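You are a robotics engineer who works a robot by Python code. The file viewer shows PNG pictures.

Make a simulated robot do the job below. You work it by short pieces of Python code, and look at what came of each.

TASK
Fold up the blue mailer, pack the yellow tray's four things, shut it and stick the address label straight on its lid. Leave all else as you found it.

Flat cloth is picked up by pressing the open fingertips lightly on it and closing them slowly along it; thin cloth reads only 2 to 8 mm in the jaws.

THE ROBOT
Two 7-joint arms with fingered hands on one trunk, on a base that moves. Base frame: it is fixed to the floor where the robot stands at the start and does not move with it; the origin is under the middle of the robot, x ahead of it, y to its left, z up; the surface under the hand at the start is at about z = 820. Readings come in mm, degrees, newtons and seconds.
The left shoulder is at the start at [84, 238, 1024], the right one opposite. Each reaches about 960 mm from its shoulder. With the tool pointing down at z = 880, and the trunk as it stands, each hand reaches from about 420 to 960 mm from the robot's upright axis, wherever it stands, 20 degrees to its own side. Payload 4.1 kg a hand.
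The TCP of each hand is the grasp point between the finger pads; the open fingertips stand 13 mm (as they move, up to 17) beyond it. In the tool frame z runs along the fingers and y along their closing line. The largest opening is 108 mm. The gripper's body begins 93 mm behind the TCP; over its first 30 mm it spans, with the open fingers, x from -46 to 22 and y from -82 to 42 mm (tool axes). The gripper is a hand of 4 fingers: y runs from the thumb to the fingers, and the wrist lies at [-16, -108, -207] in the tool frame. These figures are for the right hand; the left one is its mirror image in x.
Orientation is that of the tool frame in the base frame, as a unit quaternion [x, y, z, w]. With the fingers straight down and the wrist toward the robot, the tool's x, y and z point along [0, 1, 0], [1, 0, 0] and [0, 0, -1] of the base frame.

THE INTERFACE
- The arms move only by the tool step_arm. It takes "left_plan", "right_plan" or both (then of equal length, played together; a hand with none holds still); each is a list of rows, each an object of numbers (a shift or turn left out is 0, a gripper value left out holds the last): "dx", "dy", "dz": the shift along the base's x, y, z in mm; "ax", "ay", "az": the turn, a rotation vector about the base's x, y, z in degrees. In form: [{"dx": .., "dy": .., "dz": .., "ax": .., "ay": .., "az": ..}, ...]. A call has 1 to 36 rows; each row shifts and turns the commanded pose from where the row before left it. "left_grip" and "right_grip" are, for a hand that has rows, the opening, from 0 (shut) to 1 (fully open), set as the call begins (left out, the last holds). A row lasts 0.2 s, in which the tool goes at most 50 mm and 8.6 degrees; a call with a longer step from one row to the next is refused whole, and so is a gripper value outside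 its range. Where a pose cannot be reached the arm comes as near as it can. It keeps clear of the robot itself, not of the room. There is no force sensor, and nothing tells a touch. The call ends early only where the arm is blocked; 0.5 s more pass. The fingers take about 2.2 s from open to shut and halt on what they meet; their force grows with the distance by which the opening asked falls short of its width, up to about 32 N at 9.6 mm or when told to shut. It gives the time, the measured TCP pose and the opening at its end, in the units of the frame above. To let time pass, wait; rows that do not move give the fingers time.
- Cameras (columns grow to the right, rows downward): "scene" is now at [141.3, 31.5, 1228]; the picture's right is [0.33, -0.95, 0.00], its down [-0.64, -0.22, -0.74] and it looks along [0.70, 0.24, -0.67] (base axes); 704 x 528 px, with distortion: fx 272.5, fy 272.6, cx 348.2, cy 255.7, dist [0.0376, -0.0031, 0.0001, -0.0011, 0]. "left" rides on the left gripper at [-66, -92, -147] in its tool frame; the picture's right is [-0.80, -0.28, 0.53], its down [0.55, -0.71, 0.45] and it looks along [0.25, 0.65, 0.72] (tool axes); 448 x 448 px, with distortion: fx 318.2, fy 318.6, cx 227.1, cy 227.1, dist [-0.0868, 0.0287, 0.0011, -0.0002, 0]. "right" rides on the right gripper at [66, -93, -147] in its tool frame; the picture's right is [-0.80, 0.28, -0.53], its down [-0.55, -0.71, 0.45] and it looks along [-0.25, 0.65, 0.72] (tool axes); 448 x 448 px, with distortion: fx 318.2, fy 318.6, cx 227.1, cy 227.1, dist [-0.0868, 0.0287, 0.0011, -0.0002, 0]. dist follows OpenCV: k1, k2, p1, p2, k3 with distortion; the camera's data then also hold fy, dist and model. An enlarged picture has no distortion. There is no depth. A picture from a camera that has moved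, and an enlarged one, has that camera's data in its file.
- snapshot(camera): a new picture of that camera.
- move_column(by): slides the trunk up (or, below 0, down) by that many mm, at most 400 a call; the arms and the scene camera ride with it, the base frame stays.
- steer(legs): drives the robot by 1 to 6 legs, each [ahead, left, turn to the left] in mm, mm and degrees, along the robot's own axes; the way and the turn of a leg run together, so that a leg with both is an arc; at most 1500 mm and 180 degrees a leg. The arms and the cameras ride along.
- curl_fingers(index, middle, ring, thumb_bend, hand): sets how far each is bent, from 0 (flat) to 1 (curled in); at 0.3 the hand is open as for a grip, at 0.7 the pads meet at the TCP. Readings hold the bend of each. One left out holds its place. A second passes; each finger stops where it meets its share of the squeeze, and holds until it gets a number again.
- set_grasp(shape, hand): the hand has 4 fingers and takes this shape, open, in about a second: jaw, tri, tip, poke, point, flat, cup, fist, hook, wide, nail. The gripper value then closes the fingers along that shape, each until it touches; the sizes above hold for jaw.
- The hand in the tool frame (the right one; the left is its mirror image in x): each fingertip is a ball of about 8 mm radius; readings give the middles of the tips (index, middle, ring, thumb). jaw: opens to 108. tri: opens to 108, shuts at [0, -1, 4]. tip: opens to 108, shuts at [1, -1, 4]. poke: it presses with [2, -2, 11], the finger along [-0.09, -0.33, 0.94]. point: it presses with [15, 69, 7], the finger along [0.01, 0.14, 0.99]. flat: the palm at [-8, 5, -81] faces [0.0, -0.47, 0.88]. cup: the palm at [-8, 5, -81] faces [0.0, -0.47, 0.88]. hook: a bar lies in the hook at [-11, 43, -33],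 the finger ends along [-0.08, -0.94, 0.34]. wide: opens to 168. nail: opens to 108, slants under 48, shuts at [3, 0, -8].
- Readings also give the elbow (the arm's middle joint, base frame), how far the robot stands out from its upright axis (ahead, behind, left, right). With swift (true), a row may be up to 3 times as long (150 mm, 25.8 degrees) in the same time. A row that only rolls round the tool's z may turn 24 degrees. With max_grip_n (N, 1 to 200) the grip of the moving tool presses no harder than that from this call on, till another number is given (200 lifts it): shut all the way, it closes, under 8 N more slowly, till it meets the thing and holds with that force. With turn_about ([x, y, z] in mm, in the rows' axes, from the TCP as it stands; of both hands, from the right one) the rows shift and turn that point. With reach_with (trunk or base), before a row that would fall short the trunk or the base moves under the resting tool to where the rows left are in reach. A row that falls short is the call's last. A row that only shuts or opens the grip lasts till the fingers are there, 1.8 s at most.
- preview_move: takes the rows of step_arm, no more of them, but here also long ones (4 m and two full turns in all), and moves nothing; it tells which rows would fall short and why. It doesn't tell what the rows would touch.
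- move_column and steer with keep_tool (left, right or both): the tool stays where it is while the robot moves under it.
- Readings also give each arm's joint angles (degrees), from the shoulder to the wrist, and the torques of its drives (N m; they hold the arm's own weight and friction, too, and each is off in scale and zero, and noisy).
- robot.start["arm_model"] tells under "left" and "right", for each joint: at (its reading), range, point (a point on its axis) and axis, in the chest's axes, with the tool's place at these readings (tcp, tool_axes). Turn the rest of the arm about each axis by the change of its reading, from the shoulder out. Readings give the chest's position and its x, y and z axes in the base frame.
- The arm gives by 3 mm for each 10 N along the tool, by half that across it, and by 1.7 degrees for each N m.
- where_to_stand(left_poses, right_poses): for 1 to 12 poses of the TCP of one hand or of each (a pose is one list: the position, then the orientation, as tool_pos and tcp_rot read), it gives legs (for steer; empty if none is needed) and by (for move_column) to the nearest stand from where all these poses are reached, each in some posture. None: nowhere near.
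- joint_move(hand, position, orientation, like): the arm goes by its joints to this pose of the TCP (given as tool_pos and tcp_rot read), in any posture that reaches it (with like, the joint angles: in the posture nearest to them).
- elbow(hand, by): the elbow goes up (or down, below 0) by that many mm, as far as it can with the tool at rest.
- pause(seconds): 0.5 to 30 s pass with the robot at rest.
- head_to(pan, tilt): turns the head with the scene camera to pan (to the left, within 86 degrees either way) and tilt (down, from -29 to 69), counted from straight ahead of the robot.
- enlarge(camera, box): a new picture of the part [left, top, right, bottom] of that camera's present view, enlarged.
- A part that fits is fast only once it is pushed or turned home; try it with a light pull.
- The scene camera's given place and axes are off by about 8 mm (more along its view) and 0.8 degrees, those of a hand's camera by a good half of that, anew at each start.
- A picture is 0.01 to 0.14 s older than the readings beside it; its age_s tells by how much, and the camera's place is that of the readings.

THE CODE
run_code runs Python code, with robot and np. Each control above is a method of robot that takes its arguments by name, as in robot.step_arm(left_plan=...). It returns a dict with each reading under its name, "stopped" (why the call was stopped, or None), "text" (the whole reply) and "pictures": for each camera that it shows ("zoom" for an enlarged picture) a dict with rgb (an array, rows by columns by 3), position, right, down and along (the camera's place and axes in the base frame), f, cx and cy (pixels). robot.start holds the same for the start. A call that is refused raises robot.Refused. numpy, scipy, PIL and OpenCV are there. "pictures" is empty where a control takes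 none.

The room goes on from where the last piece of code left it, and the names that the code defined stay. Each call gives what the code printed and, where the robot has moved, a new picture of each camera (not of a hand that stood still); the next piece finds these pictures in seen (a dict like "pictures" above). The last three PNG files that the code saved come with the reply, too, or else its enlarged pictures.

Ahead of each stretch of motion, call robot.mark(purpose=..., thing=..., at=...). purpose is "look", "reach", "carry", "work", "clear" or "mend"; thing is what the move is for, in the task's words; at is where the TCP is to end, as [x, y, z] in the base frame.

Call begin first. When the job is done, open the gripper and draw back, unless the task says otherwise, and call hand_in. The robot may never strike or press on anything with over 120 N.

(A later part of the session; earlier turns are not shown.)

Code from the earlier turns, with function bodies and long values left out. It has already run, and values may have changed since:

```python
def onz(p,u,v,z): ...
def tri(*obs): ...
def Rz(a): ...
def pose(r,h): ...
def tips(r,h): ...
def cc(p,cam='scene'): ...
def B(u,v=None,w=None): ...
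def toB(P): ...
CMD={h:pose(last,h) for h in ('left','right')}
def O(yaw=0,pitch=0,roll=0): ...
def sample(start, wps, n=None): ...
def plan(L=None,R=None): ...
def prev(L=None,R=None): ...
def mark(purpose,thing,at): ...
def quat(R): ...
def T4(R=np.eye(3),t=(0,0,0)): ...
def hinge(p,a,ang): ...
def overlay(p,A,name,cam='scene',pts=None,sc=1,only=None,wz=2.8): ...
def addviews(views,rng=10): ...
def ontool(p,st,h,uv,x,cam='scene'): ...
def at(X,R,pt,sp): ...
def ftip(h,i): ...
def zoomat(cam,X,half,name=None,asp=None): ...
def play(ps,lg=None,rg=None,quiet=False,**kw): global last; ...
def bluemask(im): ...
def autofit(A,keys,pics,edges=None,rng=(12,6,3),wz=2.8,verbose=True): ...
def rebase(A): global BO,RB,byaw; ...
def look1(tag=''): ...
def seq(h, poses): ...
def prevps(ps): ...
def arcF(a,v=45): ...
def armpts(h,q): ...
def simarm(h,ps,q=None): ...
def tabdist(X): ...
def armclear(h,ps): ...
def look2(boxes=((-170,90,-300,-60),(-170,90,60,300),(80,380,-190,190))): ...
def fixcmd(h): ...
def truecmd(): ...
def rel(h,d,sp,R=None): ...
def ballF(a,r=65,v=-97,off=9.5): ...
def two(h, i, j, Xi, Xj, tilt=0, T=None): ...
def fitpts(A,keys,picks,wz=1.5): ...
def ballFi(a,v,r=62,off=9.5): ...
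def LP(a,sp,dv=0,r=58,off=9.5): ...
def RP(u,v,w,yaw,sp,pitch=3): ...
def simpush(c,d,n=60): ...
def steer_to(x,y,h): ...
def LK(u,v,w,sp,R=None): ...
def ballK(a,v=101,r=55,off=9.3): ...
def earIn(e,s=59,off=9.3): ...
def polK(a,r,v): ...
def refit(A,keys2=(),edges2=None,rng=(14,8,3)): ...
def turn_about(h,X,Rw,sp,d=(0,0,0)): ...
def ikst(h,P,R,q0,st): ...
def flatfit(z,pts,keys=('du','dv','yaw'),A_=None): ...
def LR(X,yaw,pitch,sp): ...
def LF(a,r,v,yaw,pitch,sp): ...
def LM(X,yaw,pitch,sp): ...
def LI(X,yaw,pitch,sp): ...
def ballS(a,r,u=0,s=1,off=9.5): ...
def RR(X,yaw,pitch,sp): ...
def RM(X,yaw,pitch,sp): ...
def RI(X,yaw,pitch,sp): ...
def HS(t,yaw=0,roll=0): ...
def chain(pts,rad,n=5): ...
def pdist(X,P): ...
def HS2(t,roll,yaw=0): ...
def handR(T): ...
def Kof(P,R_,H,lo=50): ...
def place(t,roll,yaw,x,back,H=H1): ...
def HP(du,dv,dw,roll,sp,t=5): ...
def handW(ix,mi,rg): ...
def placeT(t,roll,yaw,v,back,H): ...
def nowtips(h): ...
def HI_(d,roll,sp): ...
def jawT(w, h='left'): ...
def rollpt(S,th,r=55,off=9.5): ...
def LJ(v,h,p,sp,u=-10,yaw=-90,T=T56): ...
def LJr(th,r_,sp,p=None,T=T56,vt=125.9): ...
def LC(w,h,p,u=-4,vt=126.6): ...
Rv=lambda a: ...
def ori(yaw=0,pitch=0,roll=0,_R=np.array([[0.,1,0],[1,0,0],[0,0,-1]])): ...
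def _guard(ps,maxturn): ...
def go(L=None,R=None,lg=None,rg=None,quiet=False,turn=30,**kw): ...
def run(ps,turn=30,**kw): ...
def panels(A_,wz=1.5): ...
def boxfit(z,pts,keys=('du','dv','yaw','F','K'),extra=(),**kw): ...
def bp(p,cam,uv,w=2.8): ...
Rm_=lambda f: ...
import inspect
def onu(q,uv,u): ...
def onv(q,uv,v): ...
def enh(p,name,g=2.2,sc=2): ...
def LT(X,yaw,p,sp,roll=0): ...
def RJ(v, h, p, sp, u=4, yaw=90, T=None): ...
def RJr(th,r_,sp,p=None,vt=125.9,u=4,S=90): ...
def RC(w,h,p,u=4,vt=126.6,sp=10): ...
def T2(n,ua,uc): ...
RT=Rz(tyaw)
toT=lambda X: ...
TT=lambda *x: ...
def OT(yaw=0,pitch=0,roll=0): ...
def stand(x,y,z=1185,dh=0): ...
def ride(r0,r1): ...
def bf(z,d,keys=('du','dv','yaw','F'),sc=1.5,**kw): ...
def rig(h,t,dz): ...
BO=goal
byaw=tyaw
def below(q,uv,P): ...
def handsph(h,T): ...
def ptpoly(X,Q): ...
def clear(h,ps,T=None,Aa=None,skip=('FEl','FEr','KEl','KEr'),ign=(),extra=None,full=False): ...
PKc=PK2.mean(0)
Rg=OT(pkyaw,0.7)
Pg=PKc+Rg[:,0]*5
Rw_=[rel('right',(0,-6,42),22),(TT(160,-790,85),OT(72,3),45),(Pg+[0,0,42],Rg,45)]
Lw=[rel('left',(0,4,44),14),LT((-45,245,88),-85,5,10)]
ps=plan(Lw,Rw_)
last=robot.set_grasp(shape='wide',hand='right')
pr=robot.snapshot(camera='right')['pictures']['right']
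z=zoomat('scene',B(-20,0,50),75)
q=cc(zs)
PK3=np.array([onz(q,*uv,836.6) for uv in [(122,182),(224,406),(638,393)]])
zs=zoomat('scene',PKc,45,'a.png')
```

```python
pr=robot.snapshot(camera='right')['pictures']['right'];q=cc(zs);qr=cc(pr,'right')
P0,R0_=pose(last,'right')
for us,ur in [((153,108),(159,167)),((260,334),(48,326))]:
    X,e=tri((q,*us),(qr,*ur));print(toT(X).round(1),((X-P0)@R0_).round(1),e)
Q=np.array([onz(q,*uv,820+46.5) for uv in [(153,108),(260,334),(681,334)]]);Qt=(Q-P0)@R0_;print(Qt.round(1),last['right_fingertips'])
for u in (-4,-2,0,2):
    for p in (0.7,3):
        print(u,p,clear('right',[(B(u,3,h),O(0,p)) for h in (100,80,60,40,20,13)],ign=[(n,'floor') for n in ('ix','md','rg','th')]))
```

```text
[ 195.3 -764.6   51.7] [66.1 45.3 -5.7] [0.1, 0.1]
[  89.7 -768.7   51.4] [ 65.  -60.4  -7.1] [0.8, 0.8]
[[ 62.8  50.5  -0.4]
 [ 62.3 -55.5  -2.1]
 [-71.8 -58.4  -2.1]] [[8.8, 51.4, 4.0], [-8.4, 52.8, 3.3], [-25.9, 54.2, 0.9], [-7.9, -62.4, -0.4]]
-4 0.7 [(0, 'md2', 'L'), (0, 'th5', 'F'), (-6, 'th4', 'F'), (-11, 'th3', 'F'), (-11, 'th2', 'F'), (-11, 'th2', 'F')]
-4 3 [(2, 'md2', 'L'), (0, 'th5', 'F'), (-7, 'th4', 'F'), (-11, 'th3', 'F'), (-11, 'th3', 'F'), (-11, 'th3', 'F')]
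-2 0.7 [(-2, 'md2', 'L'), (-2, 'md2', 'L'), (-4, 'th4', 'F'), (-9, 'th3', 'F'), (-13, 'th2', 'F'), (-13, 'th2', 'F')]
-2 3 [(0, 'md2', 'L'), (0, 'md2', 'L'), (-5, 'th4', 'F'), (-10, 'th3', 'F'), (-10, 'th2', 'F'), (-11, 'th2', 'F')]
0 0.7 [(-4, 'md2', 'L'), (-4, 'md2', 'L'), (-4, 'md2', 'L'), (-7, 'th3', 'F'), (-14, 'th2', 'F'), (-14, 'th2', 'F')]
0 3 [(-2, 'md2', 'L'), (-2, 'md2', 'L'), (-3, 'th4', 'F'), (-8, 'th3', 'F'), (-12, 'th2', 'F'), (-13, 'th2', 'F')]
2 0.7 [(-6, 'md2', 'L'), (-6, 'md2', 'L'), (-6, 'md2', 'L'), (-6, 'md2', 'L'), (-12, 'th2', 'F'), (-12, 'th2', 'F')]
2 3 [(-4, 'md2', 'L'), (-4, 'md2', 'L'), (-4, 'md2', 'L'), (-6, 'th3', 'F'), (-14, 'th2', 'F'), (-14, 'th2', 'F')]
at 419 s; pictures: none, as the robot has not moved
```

```python
src=inspect.getsource(handsph).replace('*0.8','*0.3').replace('(M,17),((M+P)/2,17),(P,13)','(M,16),((M+P)/2,14),(P,11)');exec(src)
Rb=O(0,1.5)
W=[(B(-12,-335,85),Rb,30),(B(-16,-255,116),Rb,45),(B(-16,-60,118),Rb,48),(B(-8,0,112),Rb,36),(B(-1.5,4,98),Rb,16),(B(-1.5,4,36),Rb,22),(B(-1.5,4,15),Rb,8)]
ps=plan(None,W);print(len(ps['right']),prev(None,W)[1][:30]);print(clear('right',ps['right'],ign=[(n,'floor') for n in ('ix','md','rg','th')]))
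mark('carry','card blanks pack',W[-1][0])
go(R=W[:5],quiet=True)
zs=zoomat('scene',B(0,0,90),75,'a.png');print(toB(tips(last,'right')).round(1));pl=robot.snapshot(camera='left')['pictures']['left'];enh(pl,'b.png',1.4,2)
```

```text
16 every row is in reach
right fi
[(154, 'ix2', 'Dr'), (127, 'ix2', 'Dr'), (89, 'ix2', 'Dr'), (52, 'ix2', 'Dr'), (21, 'md2', 'Dr'), (13, 'md2', 'Dr'), (12, 'md2', 'L'), (11, 'md2', 'L'), (6, 'md2', 'L'), (1, 'md2', 'L'), (-2, 'md2', 'L'), (-2, 'md2', 'L'), (-1, 'md2', 'L'), (-1, 'md2', 'L'), (-1, 'md2', 'K'), (-1, 'md2', 'K')]
[[ 49.1  12.6  93.4]
 [ 49.5  -5.6  92.6]
 [ 51.2 -22.9  96.5]
 [-65.9  -3.6  92.9]]
at 422 s; pictures: scene, right, a.png, b.png
```

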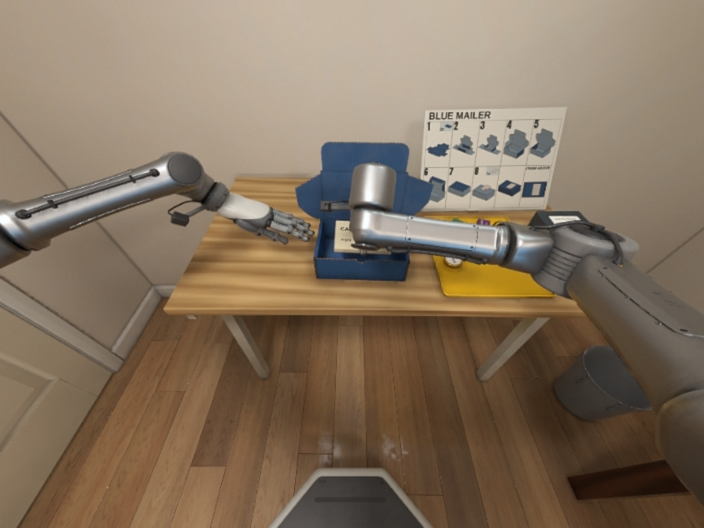

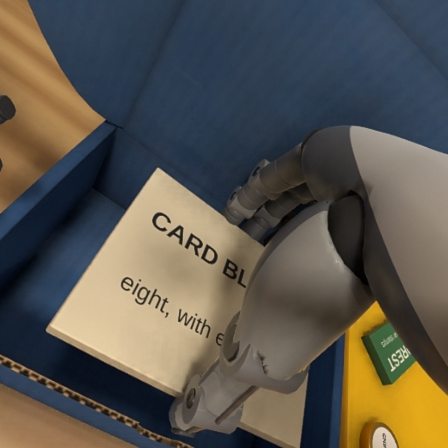

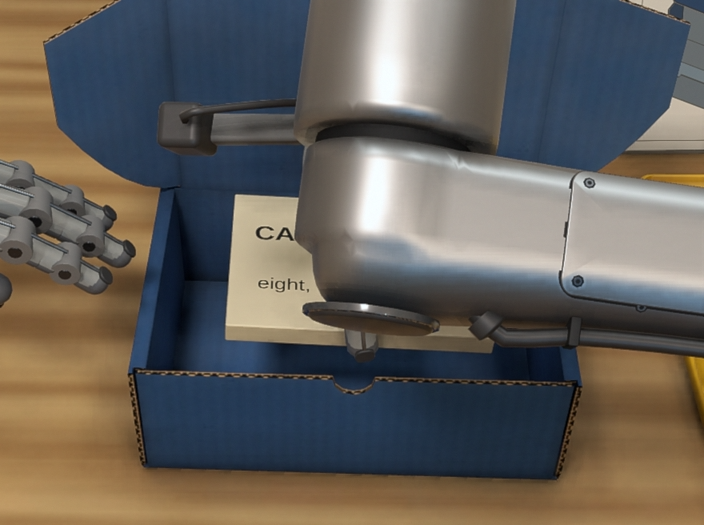

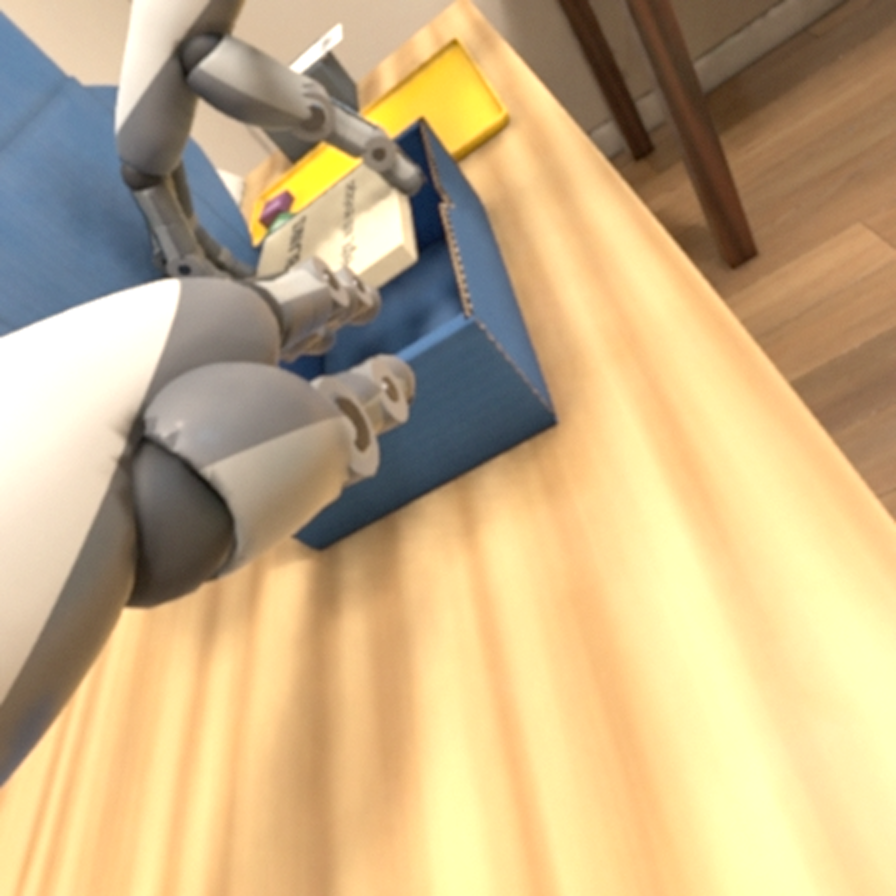

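```python
W=[(B(0,4,40),Rb,18),(B(0,4,15.5),Rb,8)]
go(R=W)
zs=zoomat('scene',B(0,0,60),75,'a.png')
```

```text
t 424.3 stopped None
  left B [-53.  234.4  85.6] err [ 1.2 -0.1 -2.4] [-0.1  0.2  0.1] flat 103.7 q [56, 63, -54, 102, 109, -59, -44]
     tips [[-53.4, 133.8, 120.1], [-28.3, 124.9, 116.8], [-4.5, 136.3, 121.1], [-60.4, 182.8, 120.3]]
  right B [ 2.1  3.2 16.4] err [ 2.1 -0.8  0.9] [-0.   0.1  0. ] wide 100.9 q [58, 30, -71, 102, 25, -83, 85]
     tips [[52.3, 11.9, 14.3], [52.6, -6.3, 13.5], [54.3, -23.6, 17.5], [-62.8, -4.4, 14.0]]
  elbows [-350.  539.  314.] [-243. -333.  206.]
at 424 s; pictures: scene, right, a.png
```

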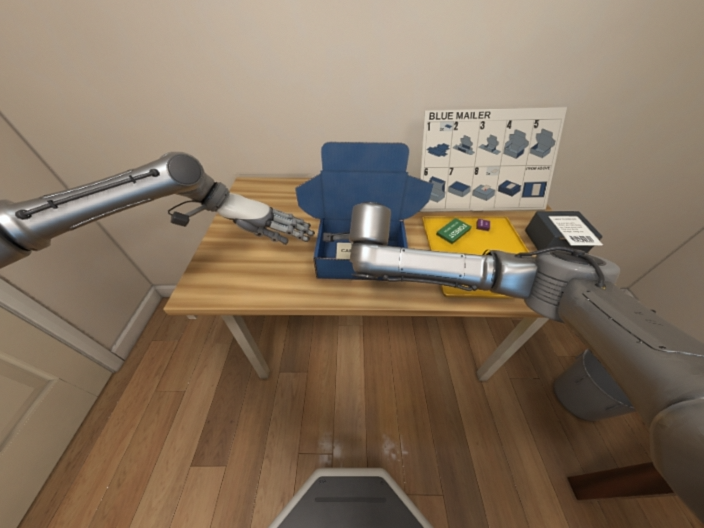

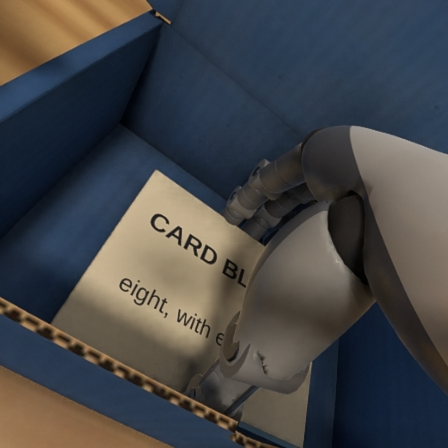

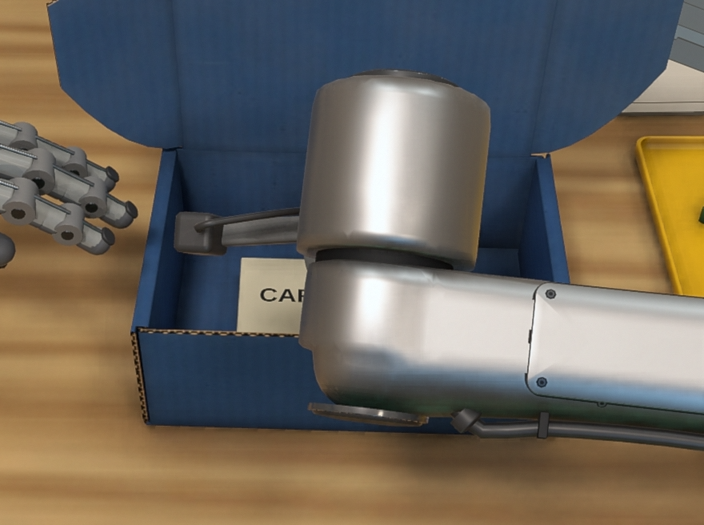

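```python
mark('clear','card blanks pack',B(0,4,100))
run(seq('right',[(B(0,4,14.5),Rb)]*2),rg=0.655,quiet=True);print(last['right_gripper_width'],last['right_fingertips'])
go(R=[(B(0,4,22),Rb,8),(B(0,4,50),Rb,22)],quiet=True)
FOc=TT(280,-761,0);foyaw=42.0
Rf=OT(foyaw,0.9);Pf=FOc+Rf[:,0]*6;Pf[2]=820+16.5
W=[(B(-4,4,100),Rb,30),(B(-10,-60,112),O(8,1),45),(B(-5,-215,100),O(32,1),48),(Pf+[-12,-8,50],Rf,45),(Pf+[0,0,22],Rf,26),(Pf+[0,0,4],Rf,10)]
ps=plan(None,W);print(len(ps['right']),prev(None,W)[1][:30],armclear('right',ps['right']));print(clear('right',ps['right'],T=jawT(85,'right')))
mark('reach','green stamp box',Pf)
go(R=W,rg=0.44,turn=50)
print(toT(tips(last,'right')).round(1),last['right_fingertips'])
zs=zoomat('scene',B(0,0,40),75,'a.png');pr=robot.snapshot(camera='right')['pictures']['right'];enh(pr,'b.png',1.1,2)
```

```text
106.2 [[9.3, 52.9, 4.2], [-9.8, 53.1, 4.2], [-27.2, 55.2, 0.5], [-8.2, -66.6, -0.3]]
13 every row is in reach
right fi (226, array([ 60.,  54., -64.,  75.,  90., -44., -15.]))
[(0, 'md2', 'L'), (2, 'md2', 'L'), (6, 'md2', 'L'), (6, 'md2', 'L'), (6, 'md2', 'Dr'), (7, 'md2', 'Dr'), (12, 'md2', 'Dr'), (25, 'ix2', 'Dr'), (54, 'ix1', 'Dr'), (82, 'ix0', 'Dr'), (85, 'ix0', 'Dr'), (86, 'palm', 'Dr'), (87, 'palm', 'Dr')]
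t 430.2 stopped None
  left B [-52.4 233.2  86.7] err [ 1.8 -1.3 -1.3] [-0.1  0.2  0.1] flat 103.7 q [56, 63, -54, 102, 109, -59, -44]
     tips [[-52.8, 132.5, 121.2], [-27.7, 123.7, 117.9], [-3.9, 135.1, 122.2], [-59.8, 181.6, 121.4]]
  right B [ 116.7 -279.6   18.9] err [ 0.1 -0.2 -1.6] [-0.1 -0.   0. ] wide 72.8 q [58, 54, -61, 76, 87, -45, -14]
     tips [[143.1, -241.4, 16.1], [155.4, -256.7, 15.3], [168.5, -268.3, 19.3], [87.8, -314.1, 15.2]]
  elbows [-352.  536.  314.] [-283. -467.  288.]
[[ 303.4 -719.3   16.1]
 [ 315.3 -734.9   15.3]
 [ 328.2 -746.9   19.3]
 [ 246.2 -790.5   15.2]] [[9.5, 45.4, 3.5], [-10.1, 43.7, 4.3], [-27.6, 45.3, 0.3], [-5.1, -44.8, 3.0]]
at 430 s; pictures: scene, right, a.png, b.png
```

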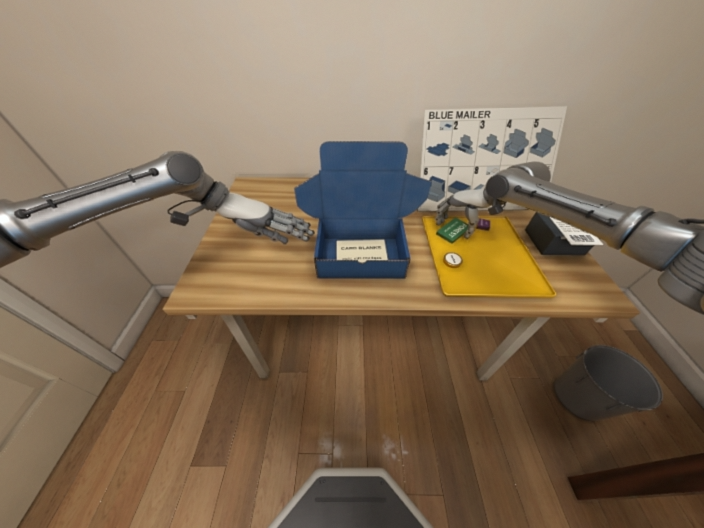

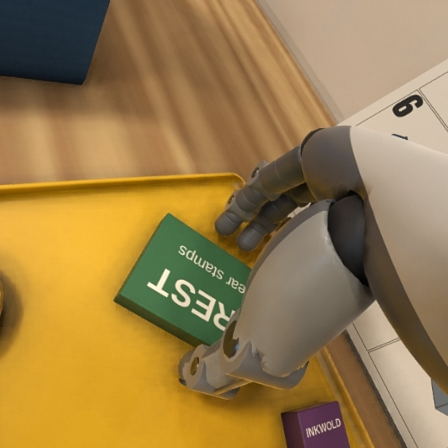

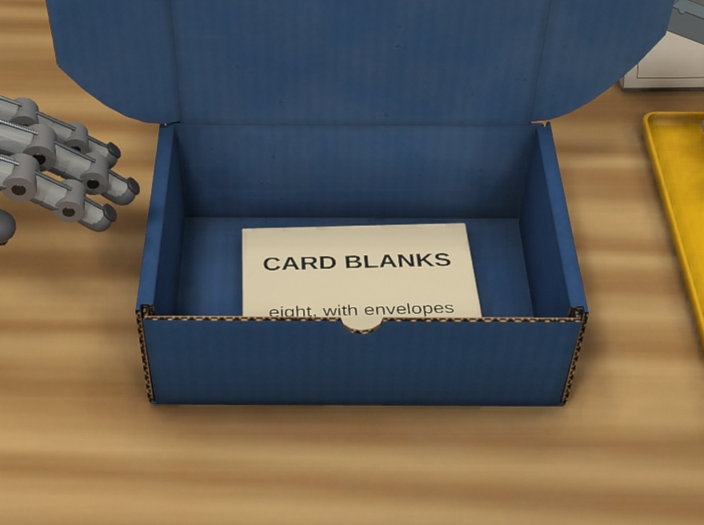

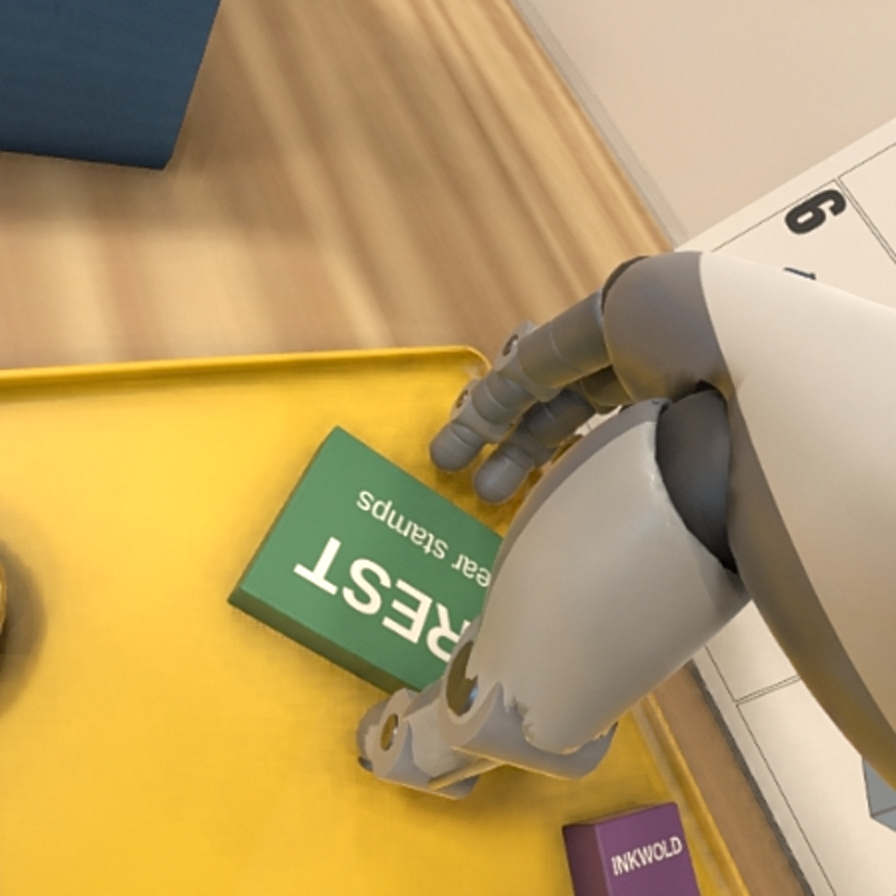

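```python
A=rebase(bf(zs,{('F',2):(144,318),('F',1):(579,320),('Sl',1):(138,310),('Sl',0):(152,401),('Sr',1):(585,312),('Sr',0):(565,403),('Sl',2):(162,124),('Sr',2):(549,121)},sc=1))
print(toT(BO),byaw,'pack back corners',bp(zs,'scene',(243,229),14.3),bp(zs,'scene',(467,223),14.3))
run(seq('right',[(Pf+[0,0,0.5],Rf)]*4),rg=0.0,max_grip_n=12,quiet=True)
print(last['right_gripper_width'],toT(tips(last,'right')).round(1),last['right_fingertips'])
mark('carry','green stamp box',B(0,29,27))
go(R=[(Pf+[0,0,10],Rf,8),(Pf+[-4,0,45],Rf,24)],quiet=True);print(last['right_gripper_width'],last['right_fingertips'])
z2=zoomat('scene',Pf,45,'a.png');pr=robot.snapshot(camera='right')['pictures']['right'];enh(pr,'b.png',1.1,2)
```

```text
{'du': 6.2, 'dv': -0.0, 'yaw': 1.7, 'F': 85.1} [ 0.4  0.1  0.6 -0.2  0.4 -0.4 -0.4  1.3  0.5 -0.6 -0.8  1.1  0.3 -2.1 -1.   0.4]
[ 173.15 -474.27    0.  ] 11.669925954532406 pack back corners [51.6 68.6 14.3] [ 57.7 -72.   14.3]
54.8 [[ 294.4 -727.6   13.7]
 [ 307.5 -741.1   13.6]
 [ 319.3 -755.4   18.8]
 [ 249.8 -784.9   13.4]] [[9.0, 33.3, 4.0], [-9.7, 34.0, 4.1], [-28.3, 33.3, -1.1], [-3.7, -38.2, 3.2]]
51.8 [[9.6, 33.3, 4.3], [-9.9, 32.9, 3.7], [-28.3, 33.3, -1.1], [-3.7, -36.9, 2.4]]
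at 432 s; pictures: scene, right, a.png, b.png
```

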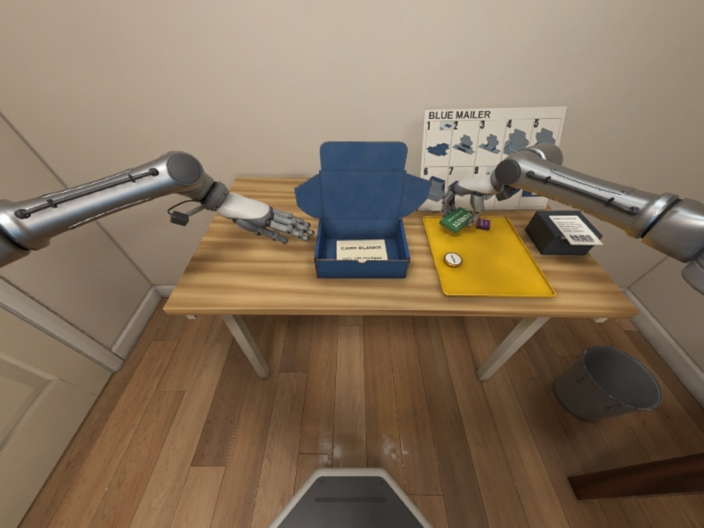

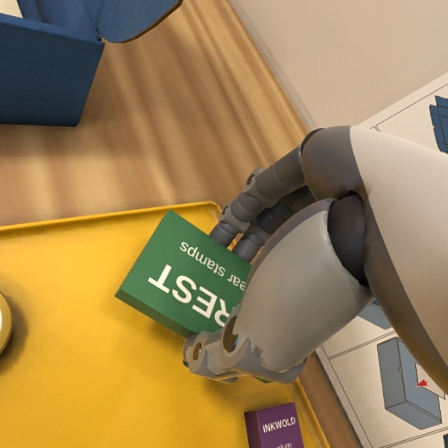

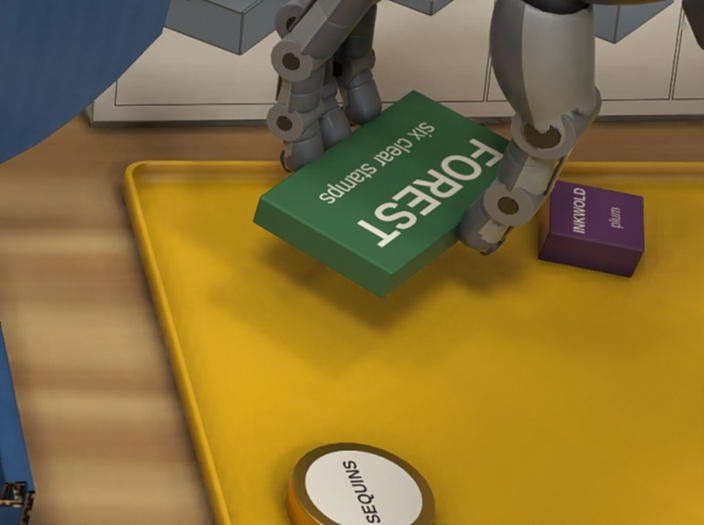

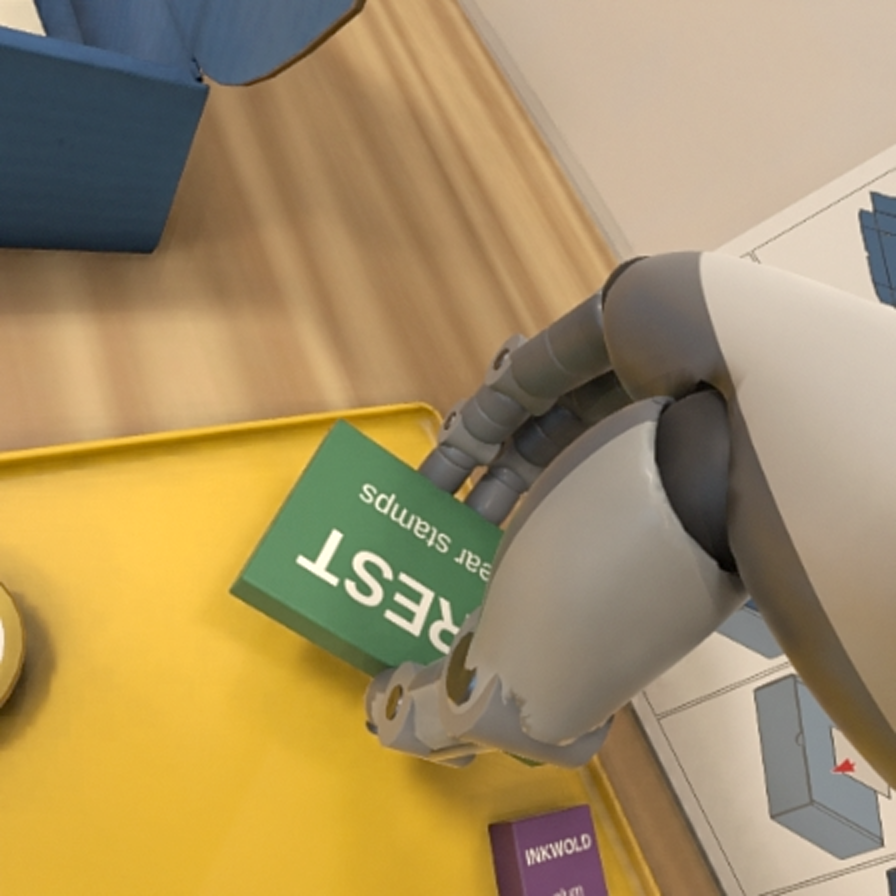

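```python
Rb=O(2,0.9)
W=[(B(40,-235,100),O(30,1),42),(B(-2,-150,114),O(16,1),48),(B(0,5,112),Rb,48),(B(3,31,92),Rb,32),(B(3,31,42),Rb,28),(B(3,31,26),Rb,9)]
ps=plan(None,W);print(len(ps['right']),min(clear('right',ps['right'])))
go(R=W,turn=50,quiet=True);print(toB(pose(last,'right')[0]).round(1),toB(CMD['right'][0]).round(1))
mark('clear','green stamp box',B(3,31,100))
run(seq('right',[CMD['right']]*2),rg=0.42,quiet=True);print(last['right_gripper_width'])
Rt=OT(0,0.9);Pt=TT(154,-727,16.5)
W=[(B(3,31,40),Rb,14),(B(0,22,100),Rb,36),(B(-8,-50,110),Rt,48),(B(-18,-200,105),Rt,48),(Pt+[0,0,50],Rt,42),(Pt+[0,0,22],Rt,26),(Pt+[0,0,3.5],Rt,10)]
ps=plan(None,W);print(len(ps['right']),min(clear('right',ps['right'])))
mark('reach','sequins tin',Pt)
go(R=W,rg=0.40,quiet=True)
print(toT(tips(last,'right')).round(1),last['right_gripper_width'])
zs=zoomat('scene',B(0,0,40),75,'a.png');pr=robot.snapshot(camera='right')['pictures']['right'];enh(pr,'b.png',1.1,2)
```

```text
12 (-3, 'md2', 'Dr')
[ 1.7 32.3 28.5] [ 3. 31. 26.]
60.8
12 (-1, 'md2', 'L')
[[ 196.4 -717.8   16.4]
 [ 197.4 -736.9   17.5]
 [ 198.2 -755.1   21.5]
 [ 113.  -730.6   17.9]] 69.0
at 440 s; pictures: scene, right, a.png, b.png
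```

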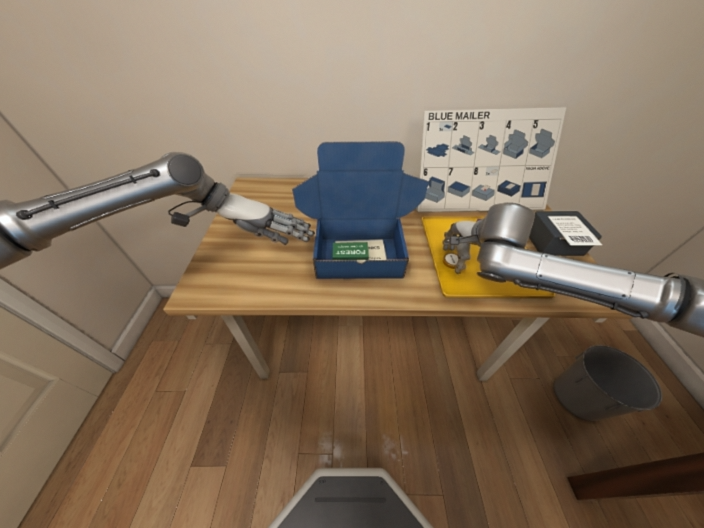

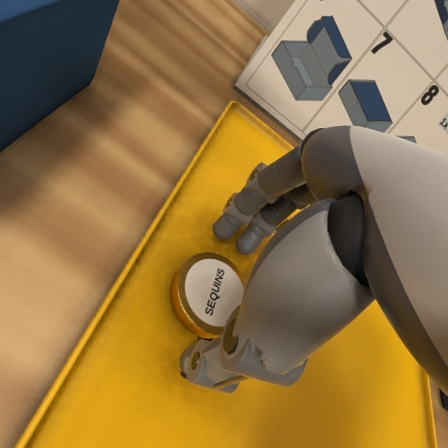

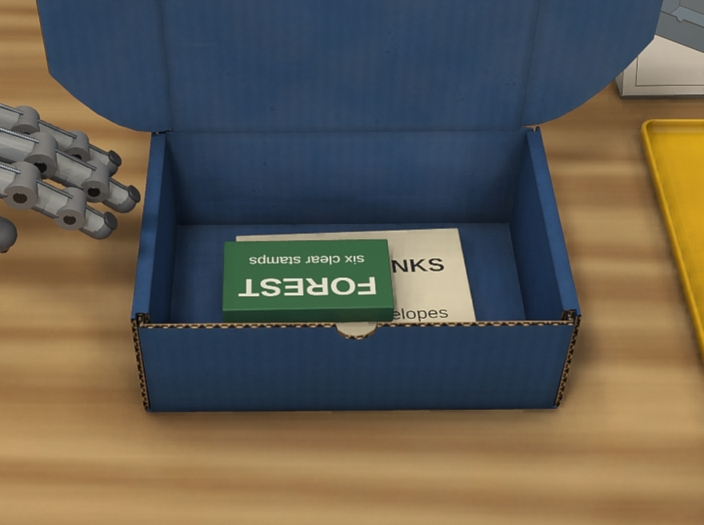

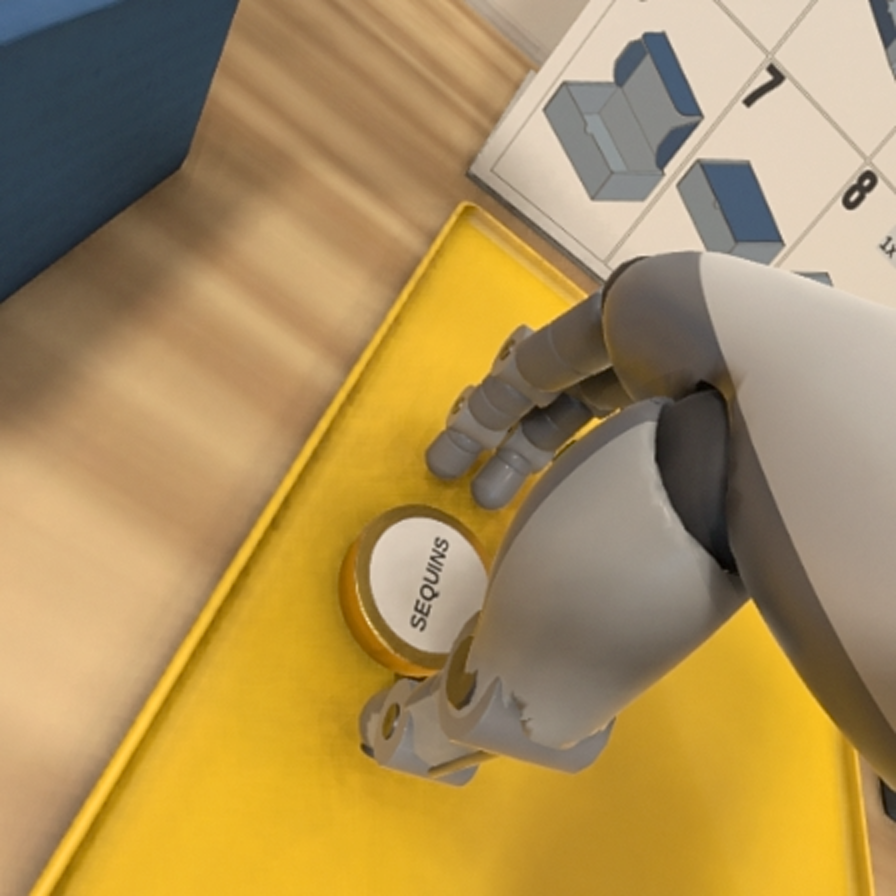

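```python
A=rebase(bf(zs,{('F',2):(139,325),('F',1):(572,323),('Sl',1):(133,317),('Sl',0):(147,407),('Sr',1):(579,314),('Sr',0):(558,405),('Sl',2):(153,133),('Sr',2):(539,127)},sc=1))
print(toT(BO),byaw,'pack',bp(zs,'scene',(236,236),14.3),bp(zs,'scene',(458,229),14.3),'forest',[bp(zs,'scene',uv,25.3).tolist() for uv in [(224,242),(387,239),(394,308),(222,311)]])
run(seq('right',[(Pt+[0,0,-0.5],Rt)]*4),rg=0.0,max_grip_n=12,quiet=True)
print(last['right_gripper_width'],toT(tips(last,'right')).round(1),last['right_fingertips'])
mark('carry','sequins tin',B(0,-52,27))
go(R=[(Pt+[0,0,10],Rt,8),(Pt+[0,0,45],Rt,24)],quiet=True);print(last['right_gripper_width'],last['right_fingertips'])
z2=zoomat('scene',Pt,45,'a.png');pr=robot.snapshot(camera='right')['pictures']['right'];enh(pr,'b.png',1.1,2)
Rb=O(0,0.9)
W=[(B(-16,-215,104),Rb,40),(B(-16,-130,114),Rb,48),(B(-10,-60,110),Rb,42),(B(1,-51,90),Rb,26),(B(1,-51,42),Rb,28),(B(1,-51,26),Rb,9)]
ps=plan(None,W);print(len(ps['right']),clear('right',ps['right']))
```

```text
{'du': 1.4, 'dv': 3.8, 'yaw': 0.8, 'F': 85.1} [ 0.5  0.3  0.4 -0.3  0.4 -0.  -0.1  2.  -0.4 -0.1 -0.7  1.4  0.9 -2.7 -1.1 -0.6]
[ 174.5  -470.48    0.  ] 12.492445678321081 pack [51.4 68.3 14.3] [ 56.4 -71.6  14.3] forest [[34.5, 74.9, 25.3], [36.1, -25.1, 25.3], [-22.2, -25.9, 25.3], [-23.6, 74.2, 25.3]]
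40.2 [[ 178.9 -716.9   12.9]
 [ 180.5 -736.4   13.9]
 [ 173.5 -753.9   17.9]
 [ 121.8 -729.    13.1]] [[8.9, 24.7, 4.0], [-10.6, 26.3, 3.1], [-28.1, 19.4, -1.0], [-3.2, -32.4, 3.0]]
38.9 [[9.6, 24.8, 5.4], [-10.6, 26.3, 3.1], [-28.1, 19.4, -1.0], [-3.2, -32.4, 3.0]]
10 [(64, 'ix2', 'Dr'), (39, 'md2', 'Dr'), (25, 'md2', 'Dr'), (21, 'th5', 'Tr'), (19, 'md2', 'L'), (10, 'md2', 'L'), (7, 'md2', 'L'), (7, 'md2', 'L'), (7, 'md2', 'K'), (8, 'md2', 'K')]
at 444 s; pictures: scene, right, a.png, b.png
```

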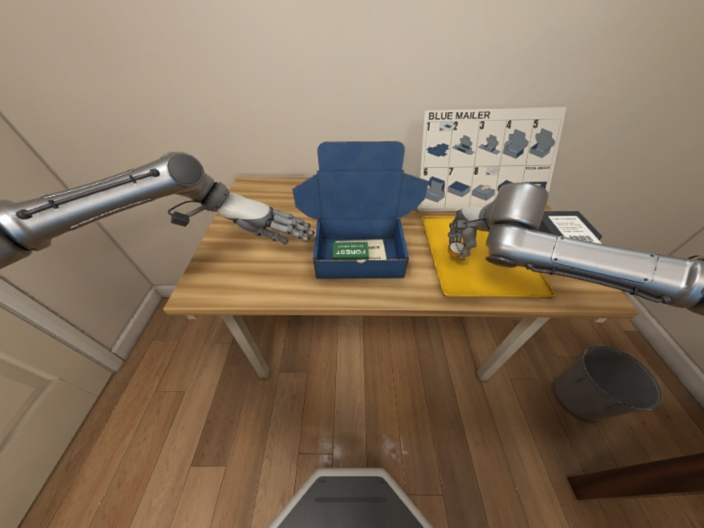

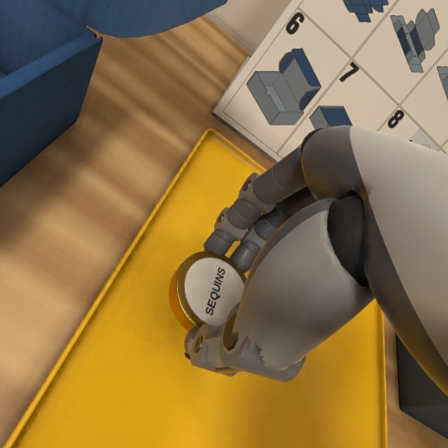

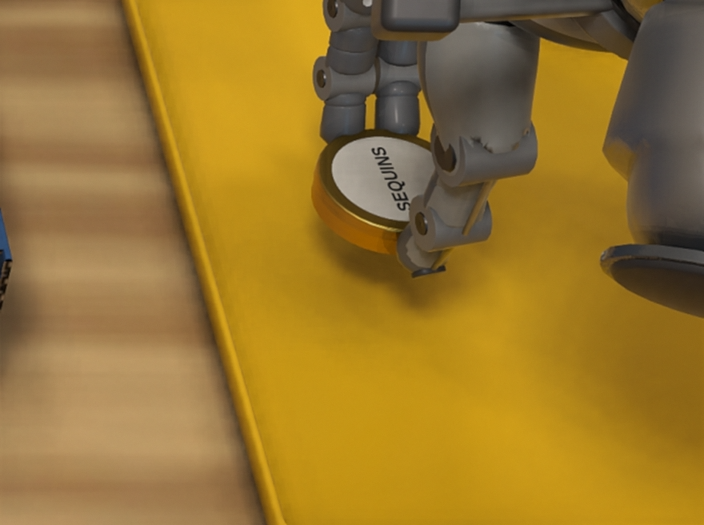

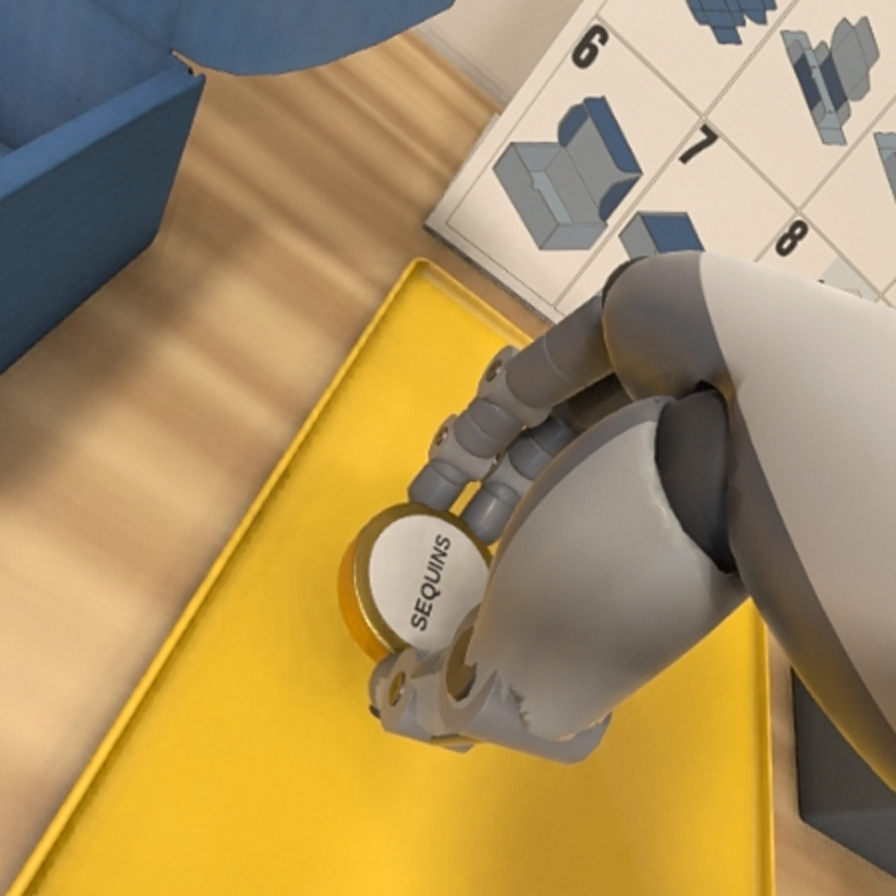

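```python
W=[(B(-18,-215,104),Rb,40),(B(-18,-130,114),Rb,48),(B(-12,-62,110),Rb,42),(B(-4,-54,90),Rb,26),(B(-4,-54,42),Rb,28),(B(-4,-54,26),Rb,9)]
Ri=OT(-19,0.9);IKc=TT(304.6,-857.4,16.5);Pi=IKc-Ri[:,1]*6.5-Ri[:,0]*2
W2=[(B(-4,-54,40),Rb,14),(B(-10,-58,100),Rb,36),(B(-18,-110,114),Rb,48),(B(-14,-235,108),O(-6,1),48),(Pi+RT@[-25,25,62],Ri,48),(Pi+[0,0,26],Ri,30),(Pi+[0,0,14],Ri,12)]
c1=min(clear('right',plan(None,W)['right']));c2=min(clear('right',sample(W[-1][:2],W2),T=jawT(52,'right')));print(c1,c2);assert c1[0]>=6 and c2[0]>=5
go(R=W,quiet=True);print(toB(pose(last,'right')[0]).round(1),toB(CMD['right'][0]).round(1))
mark('clear','sequins tin',B(-10,-58,100))
run(seq('right',[CMD['right']]*2),rg=0.33,quiet=True);print(last['right_gripper_width'])
go(R=W2[:1],quiet=True) if last['right_gripper_width']<48 else None
mark('reach','ink pad',Pi)
go(R=W2,rg=0.31,quiet=True)
print(toT(tips(last,'right')).round(1),last['right_gripper_width'])
zs=zoomat('scene',B(0,0,40),75,'a.png');pr=robot.snapshot(camera='right')['pictures']['right'];enh(pr,'b.png',1.1,2);z2=zoomat('scene',IKc,22,'c.png')
```

```text
(11, 'ix5', 'floor') (9, 'md2', 'L')
[ -3.5 -53.4  28.1] [ -4. -54.  26.]
51.6
[[ 333.  -861.2   25. ]
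 [ 327.2 -878.4   24.7]
 [ 321.9 -895.5   28.7]
 [ 264.2 -849.3   24.8]] 53.3
at 451 s; pictures: scene, right, a.png, b.png, c.png
```

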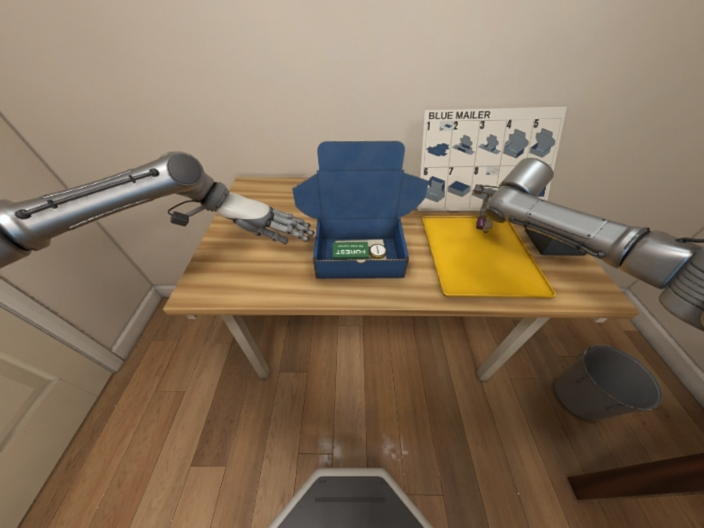

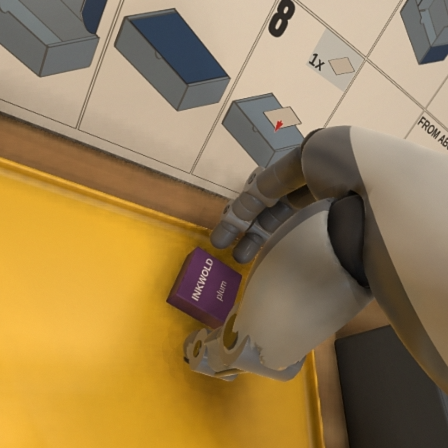

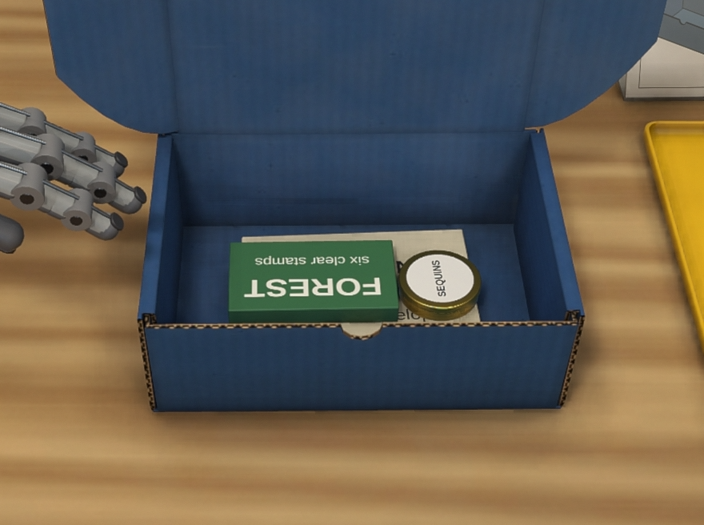

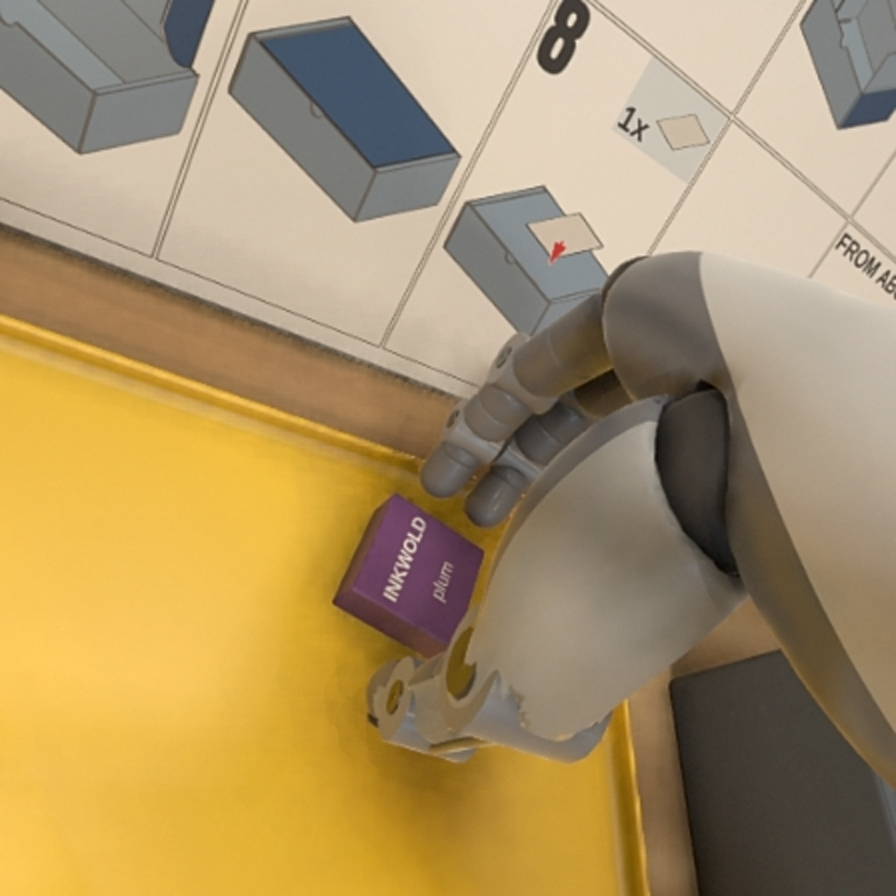

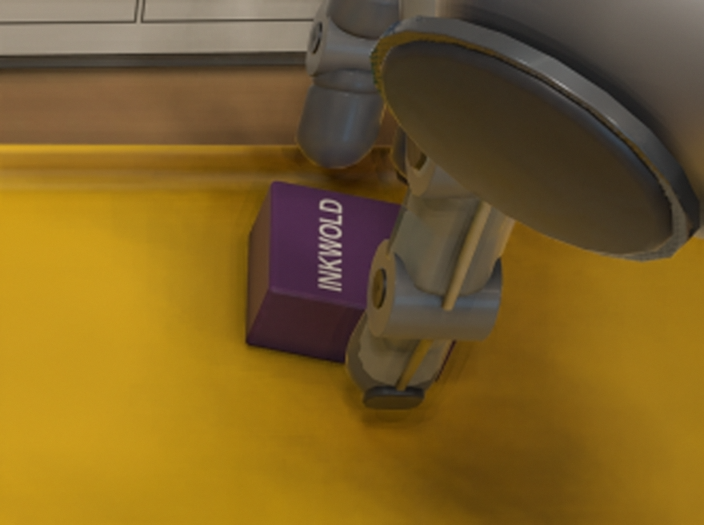

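```python
Pi2=Pi-Ri[:,1]*2+[0,0,3]
go(R=[(Pi2,Ri,6)],quiet=True)
run(seq('right',[(Pi2-Ri[:,1]*0,Ri)]*3),rg=0.0,max_grip_n=12,quiet=True)
print(last['right_gripper_width'],toT(tips(last,'right')).round(1),last['right_fingertips'])
mark('carry','ink pad',B(4,26,38))
go(R=[(Pi2+[0,0,10],Ri,8),(Pi2+RT@[-8,4,45],Ri,24)],quiet=True);print(last['right_gripper_width'],last['right_fingertips'])
pr=robot.snapshot(camera='right')['pictures']['right'];enh(pr,'b.png',1.1,2)
Rb=O(0,0.9)
W=[(B(50,-300,100),O(-12,1),44),(B(-14,-200,116),O(-5,1),48),(B(-16,-100,116),Rb,48),(B(-8,10,110),Rb,46),(B(2,26,90),Rb,28),(B(2,26,54),Rb,28),(B(2,26,39),Rb,8)]
ps=plan(None,W);print(len(ps['right']),clear('right',ps['right']))
```

```text
31.9 [[ 321.2 -856.    14.7]
 [ 316.1 -872.9   15.1]
 [ 304.7 -889.5   19. ]
 [ 273.6 -849.4   16. ]] [[8.6, 23.1, 4.3], [-9.1, 23.7, 4.0], [-28.5, 18.4, 0.1], [-0.6, -24.1, 2.3]]
31.8 [[8.6, 23.1, 4.3], [-9.1, 23.7, 4.0], [-28.5, 18.4, 0.1], [-0.6, -24.1, 2.3]]
14 [(89, 'cam', 'Dr'), (96, 'cam', 'Dr'), (89, 'palm', 'Dr'), (58, 'ix2', 'Dr'), (41, 'ix2', 'Dr'), (27, 'md2', 'Dr'), (25, 'ix5', 'Ir'), (24, 'md2', 'L'), (21, 'md2', 'L'), (16, 'md2', 'L'), (8, 'md2', 'L'), (9, 'md2', 'L'), (9, 'md2', 'L'), (9, 'md2', 'L')]
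at 455 s; pictures: scene, right, b.png
```

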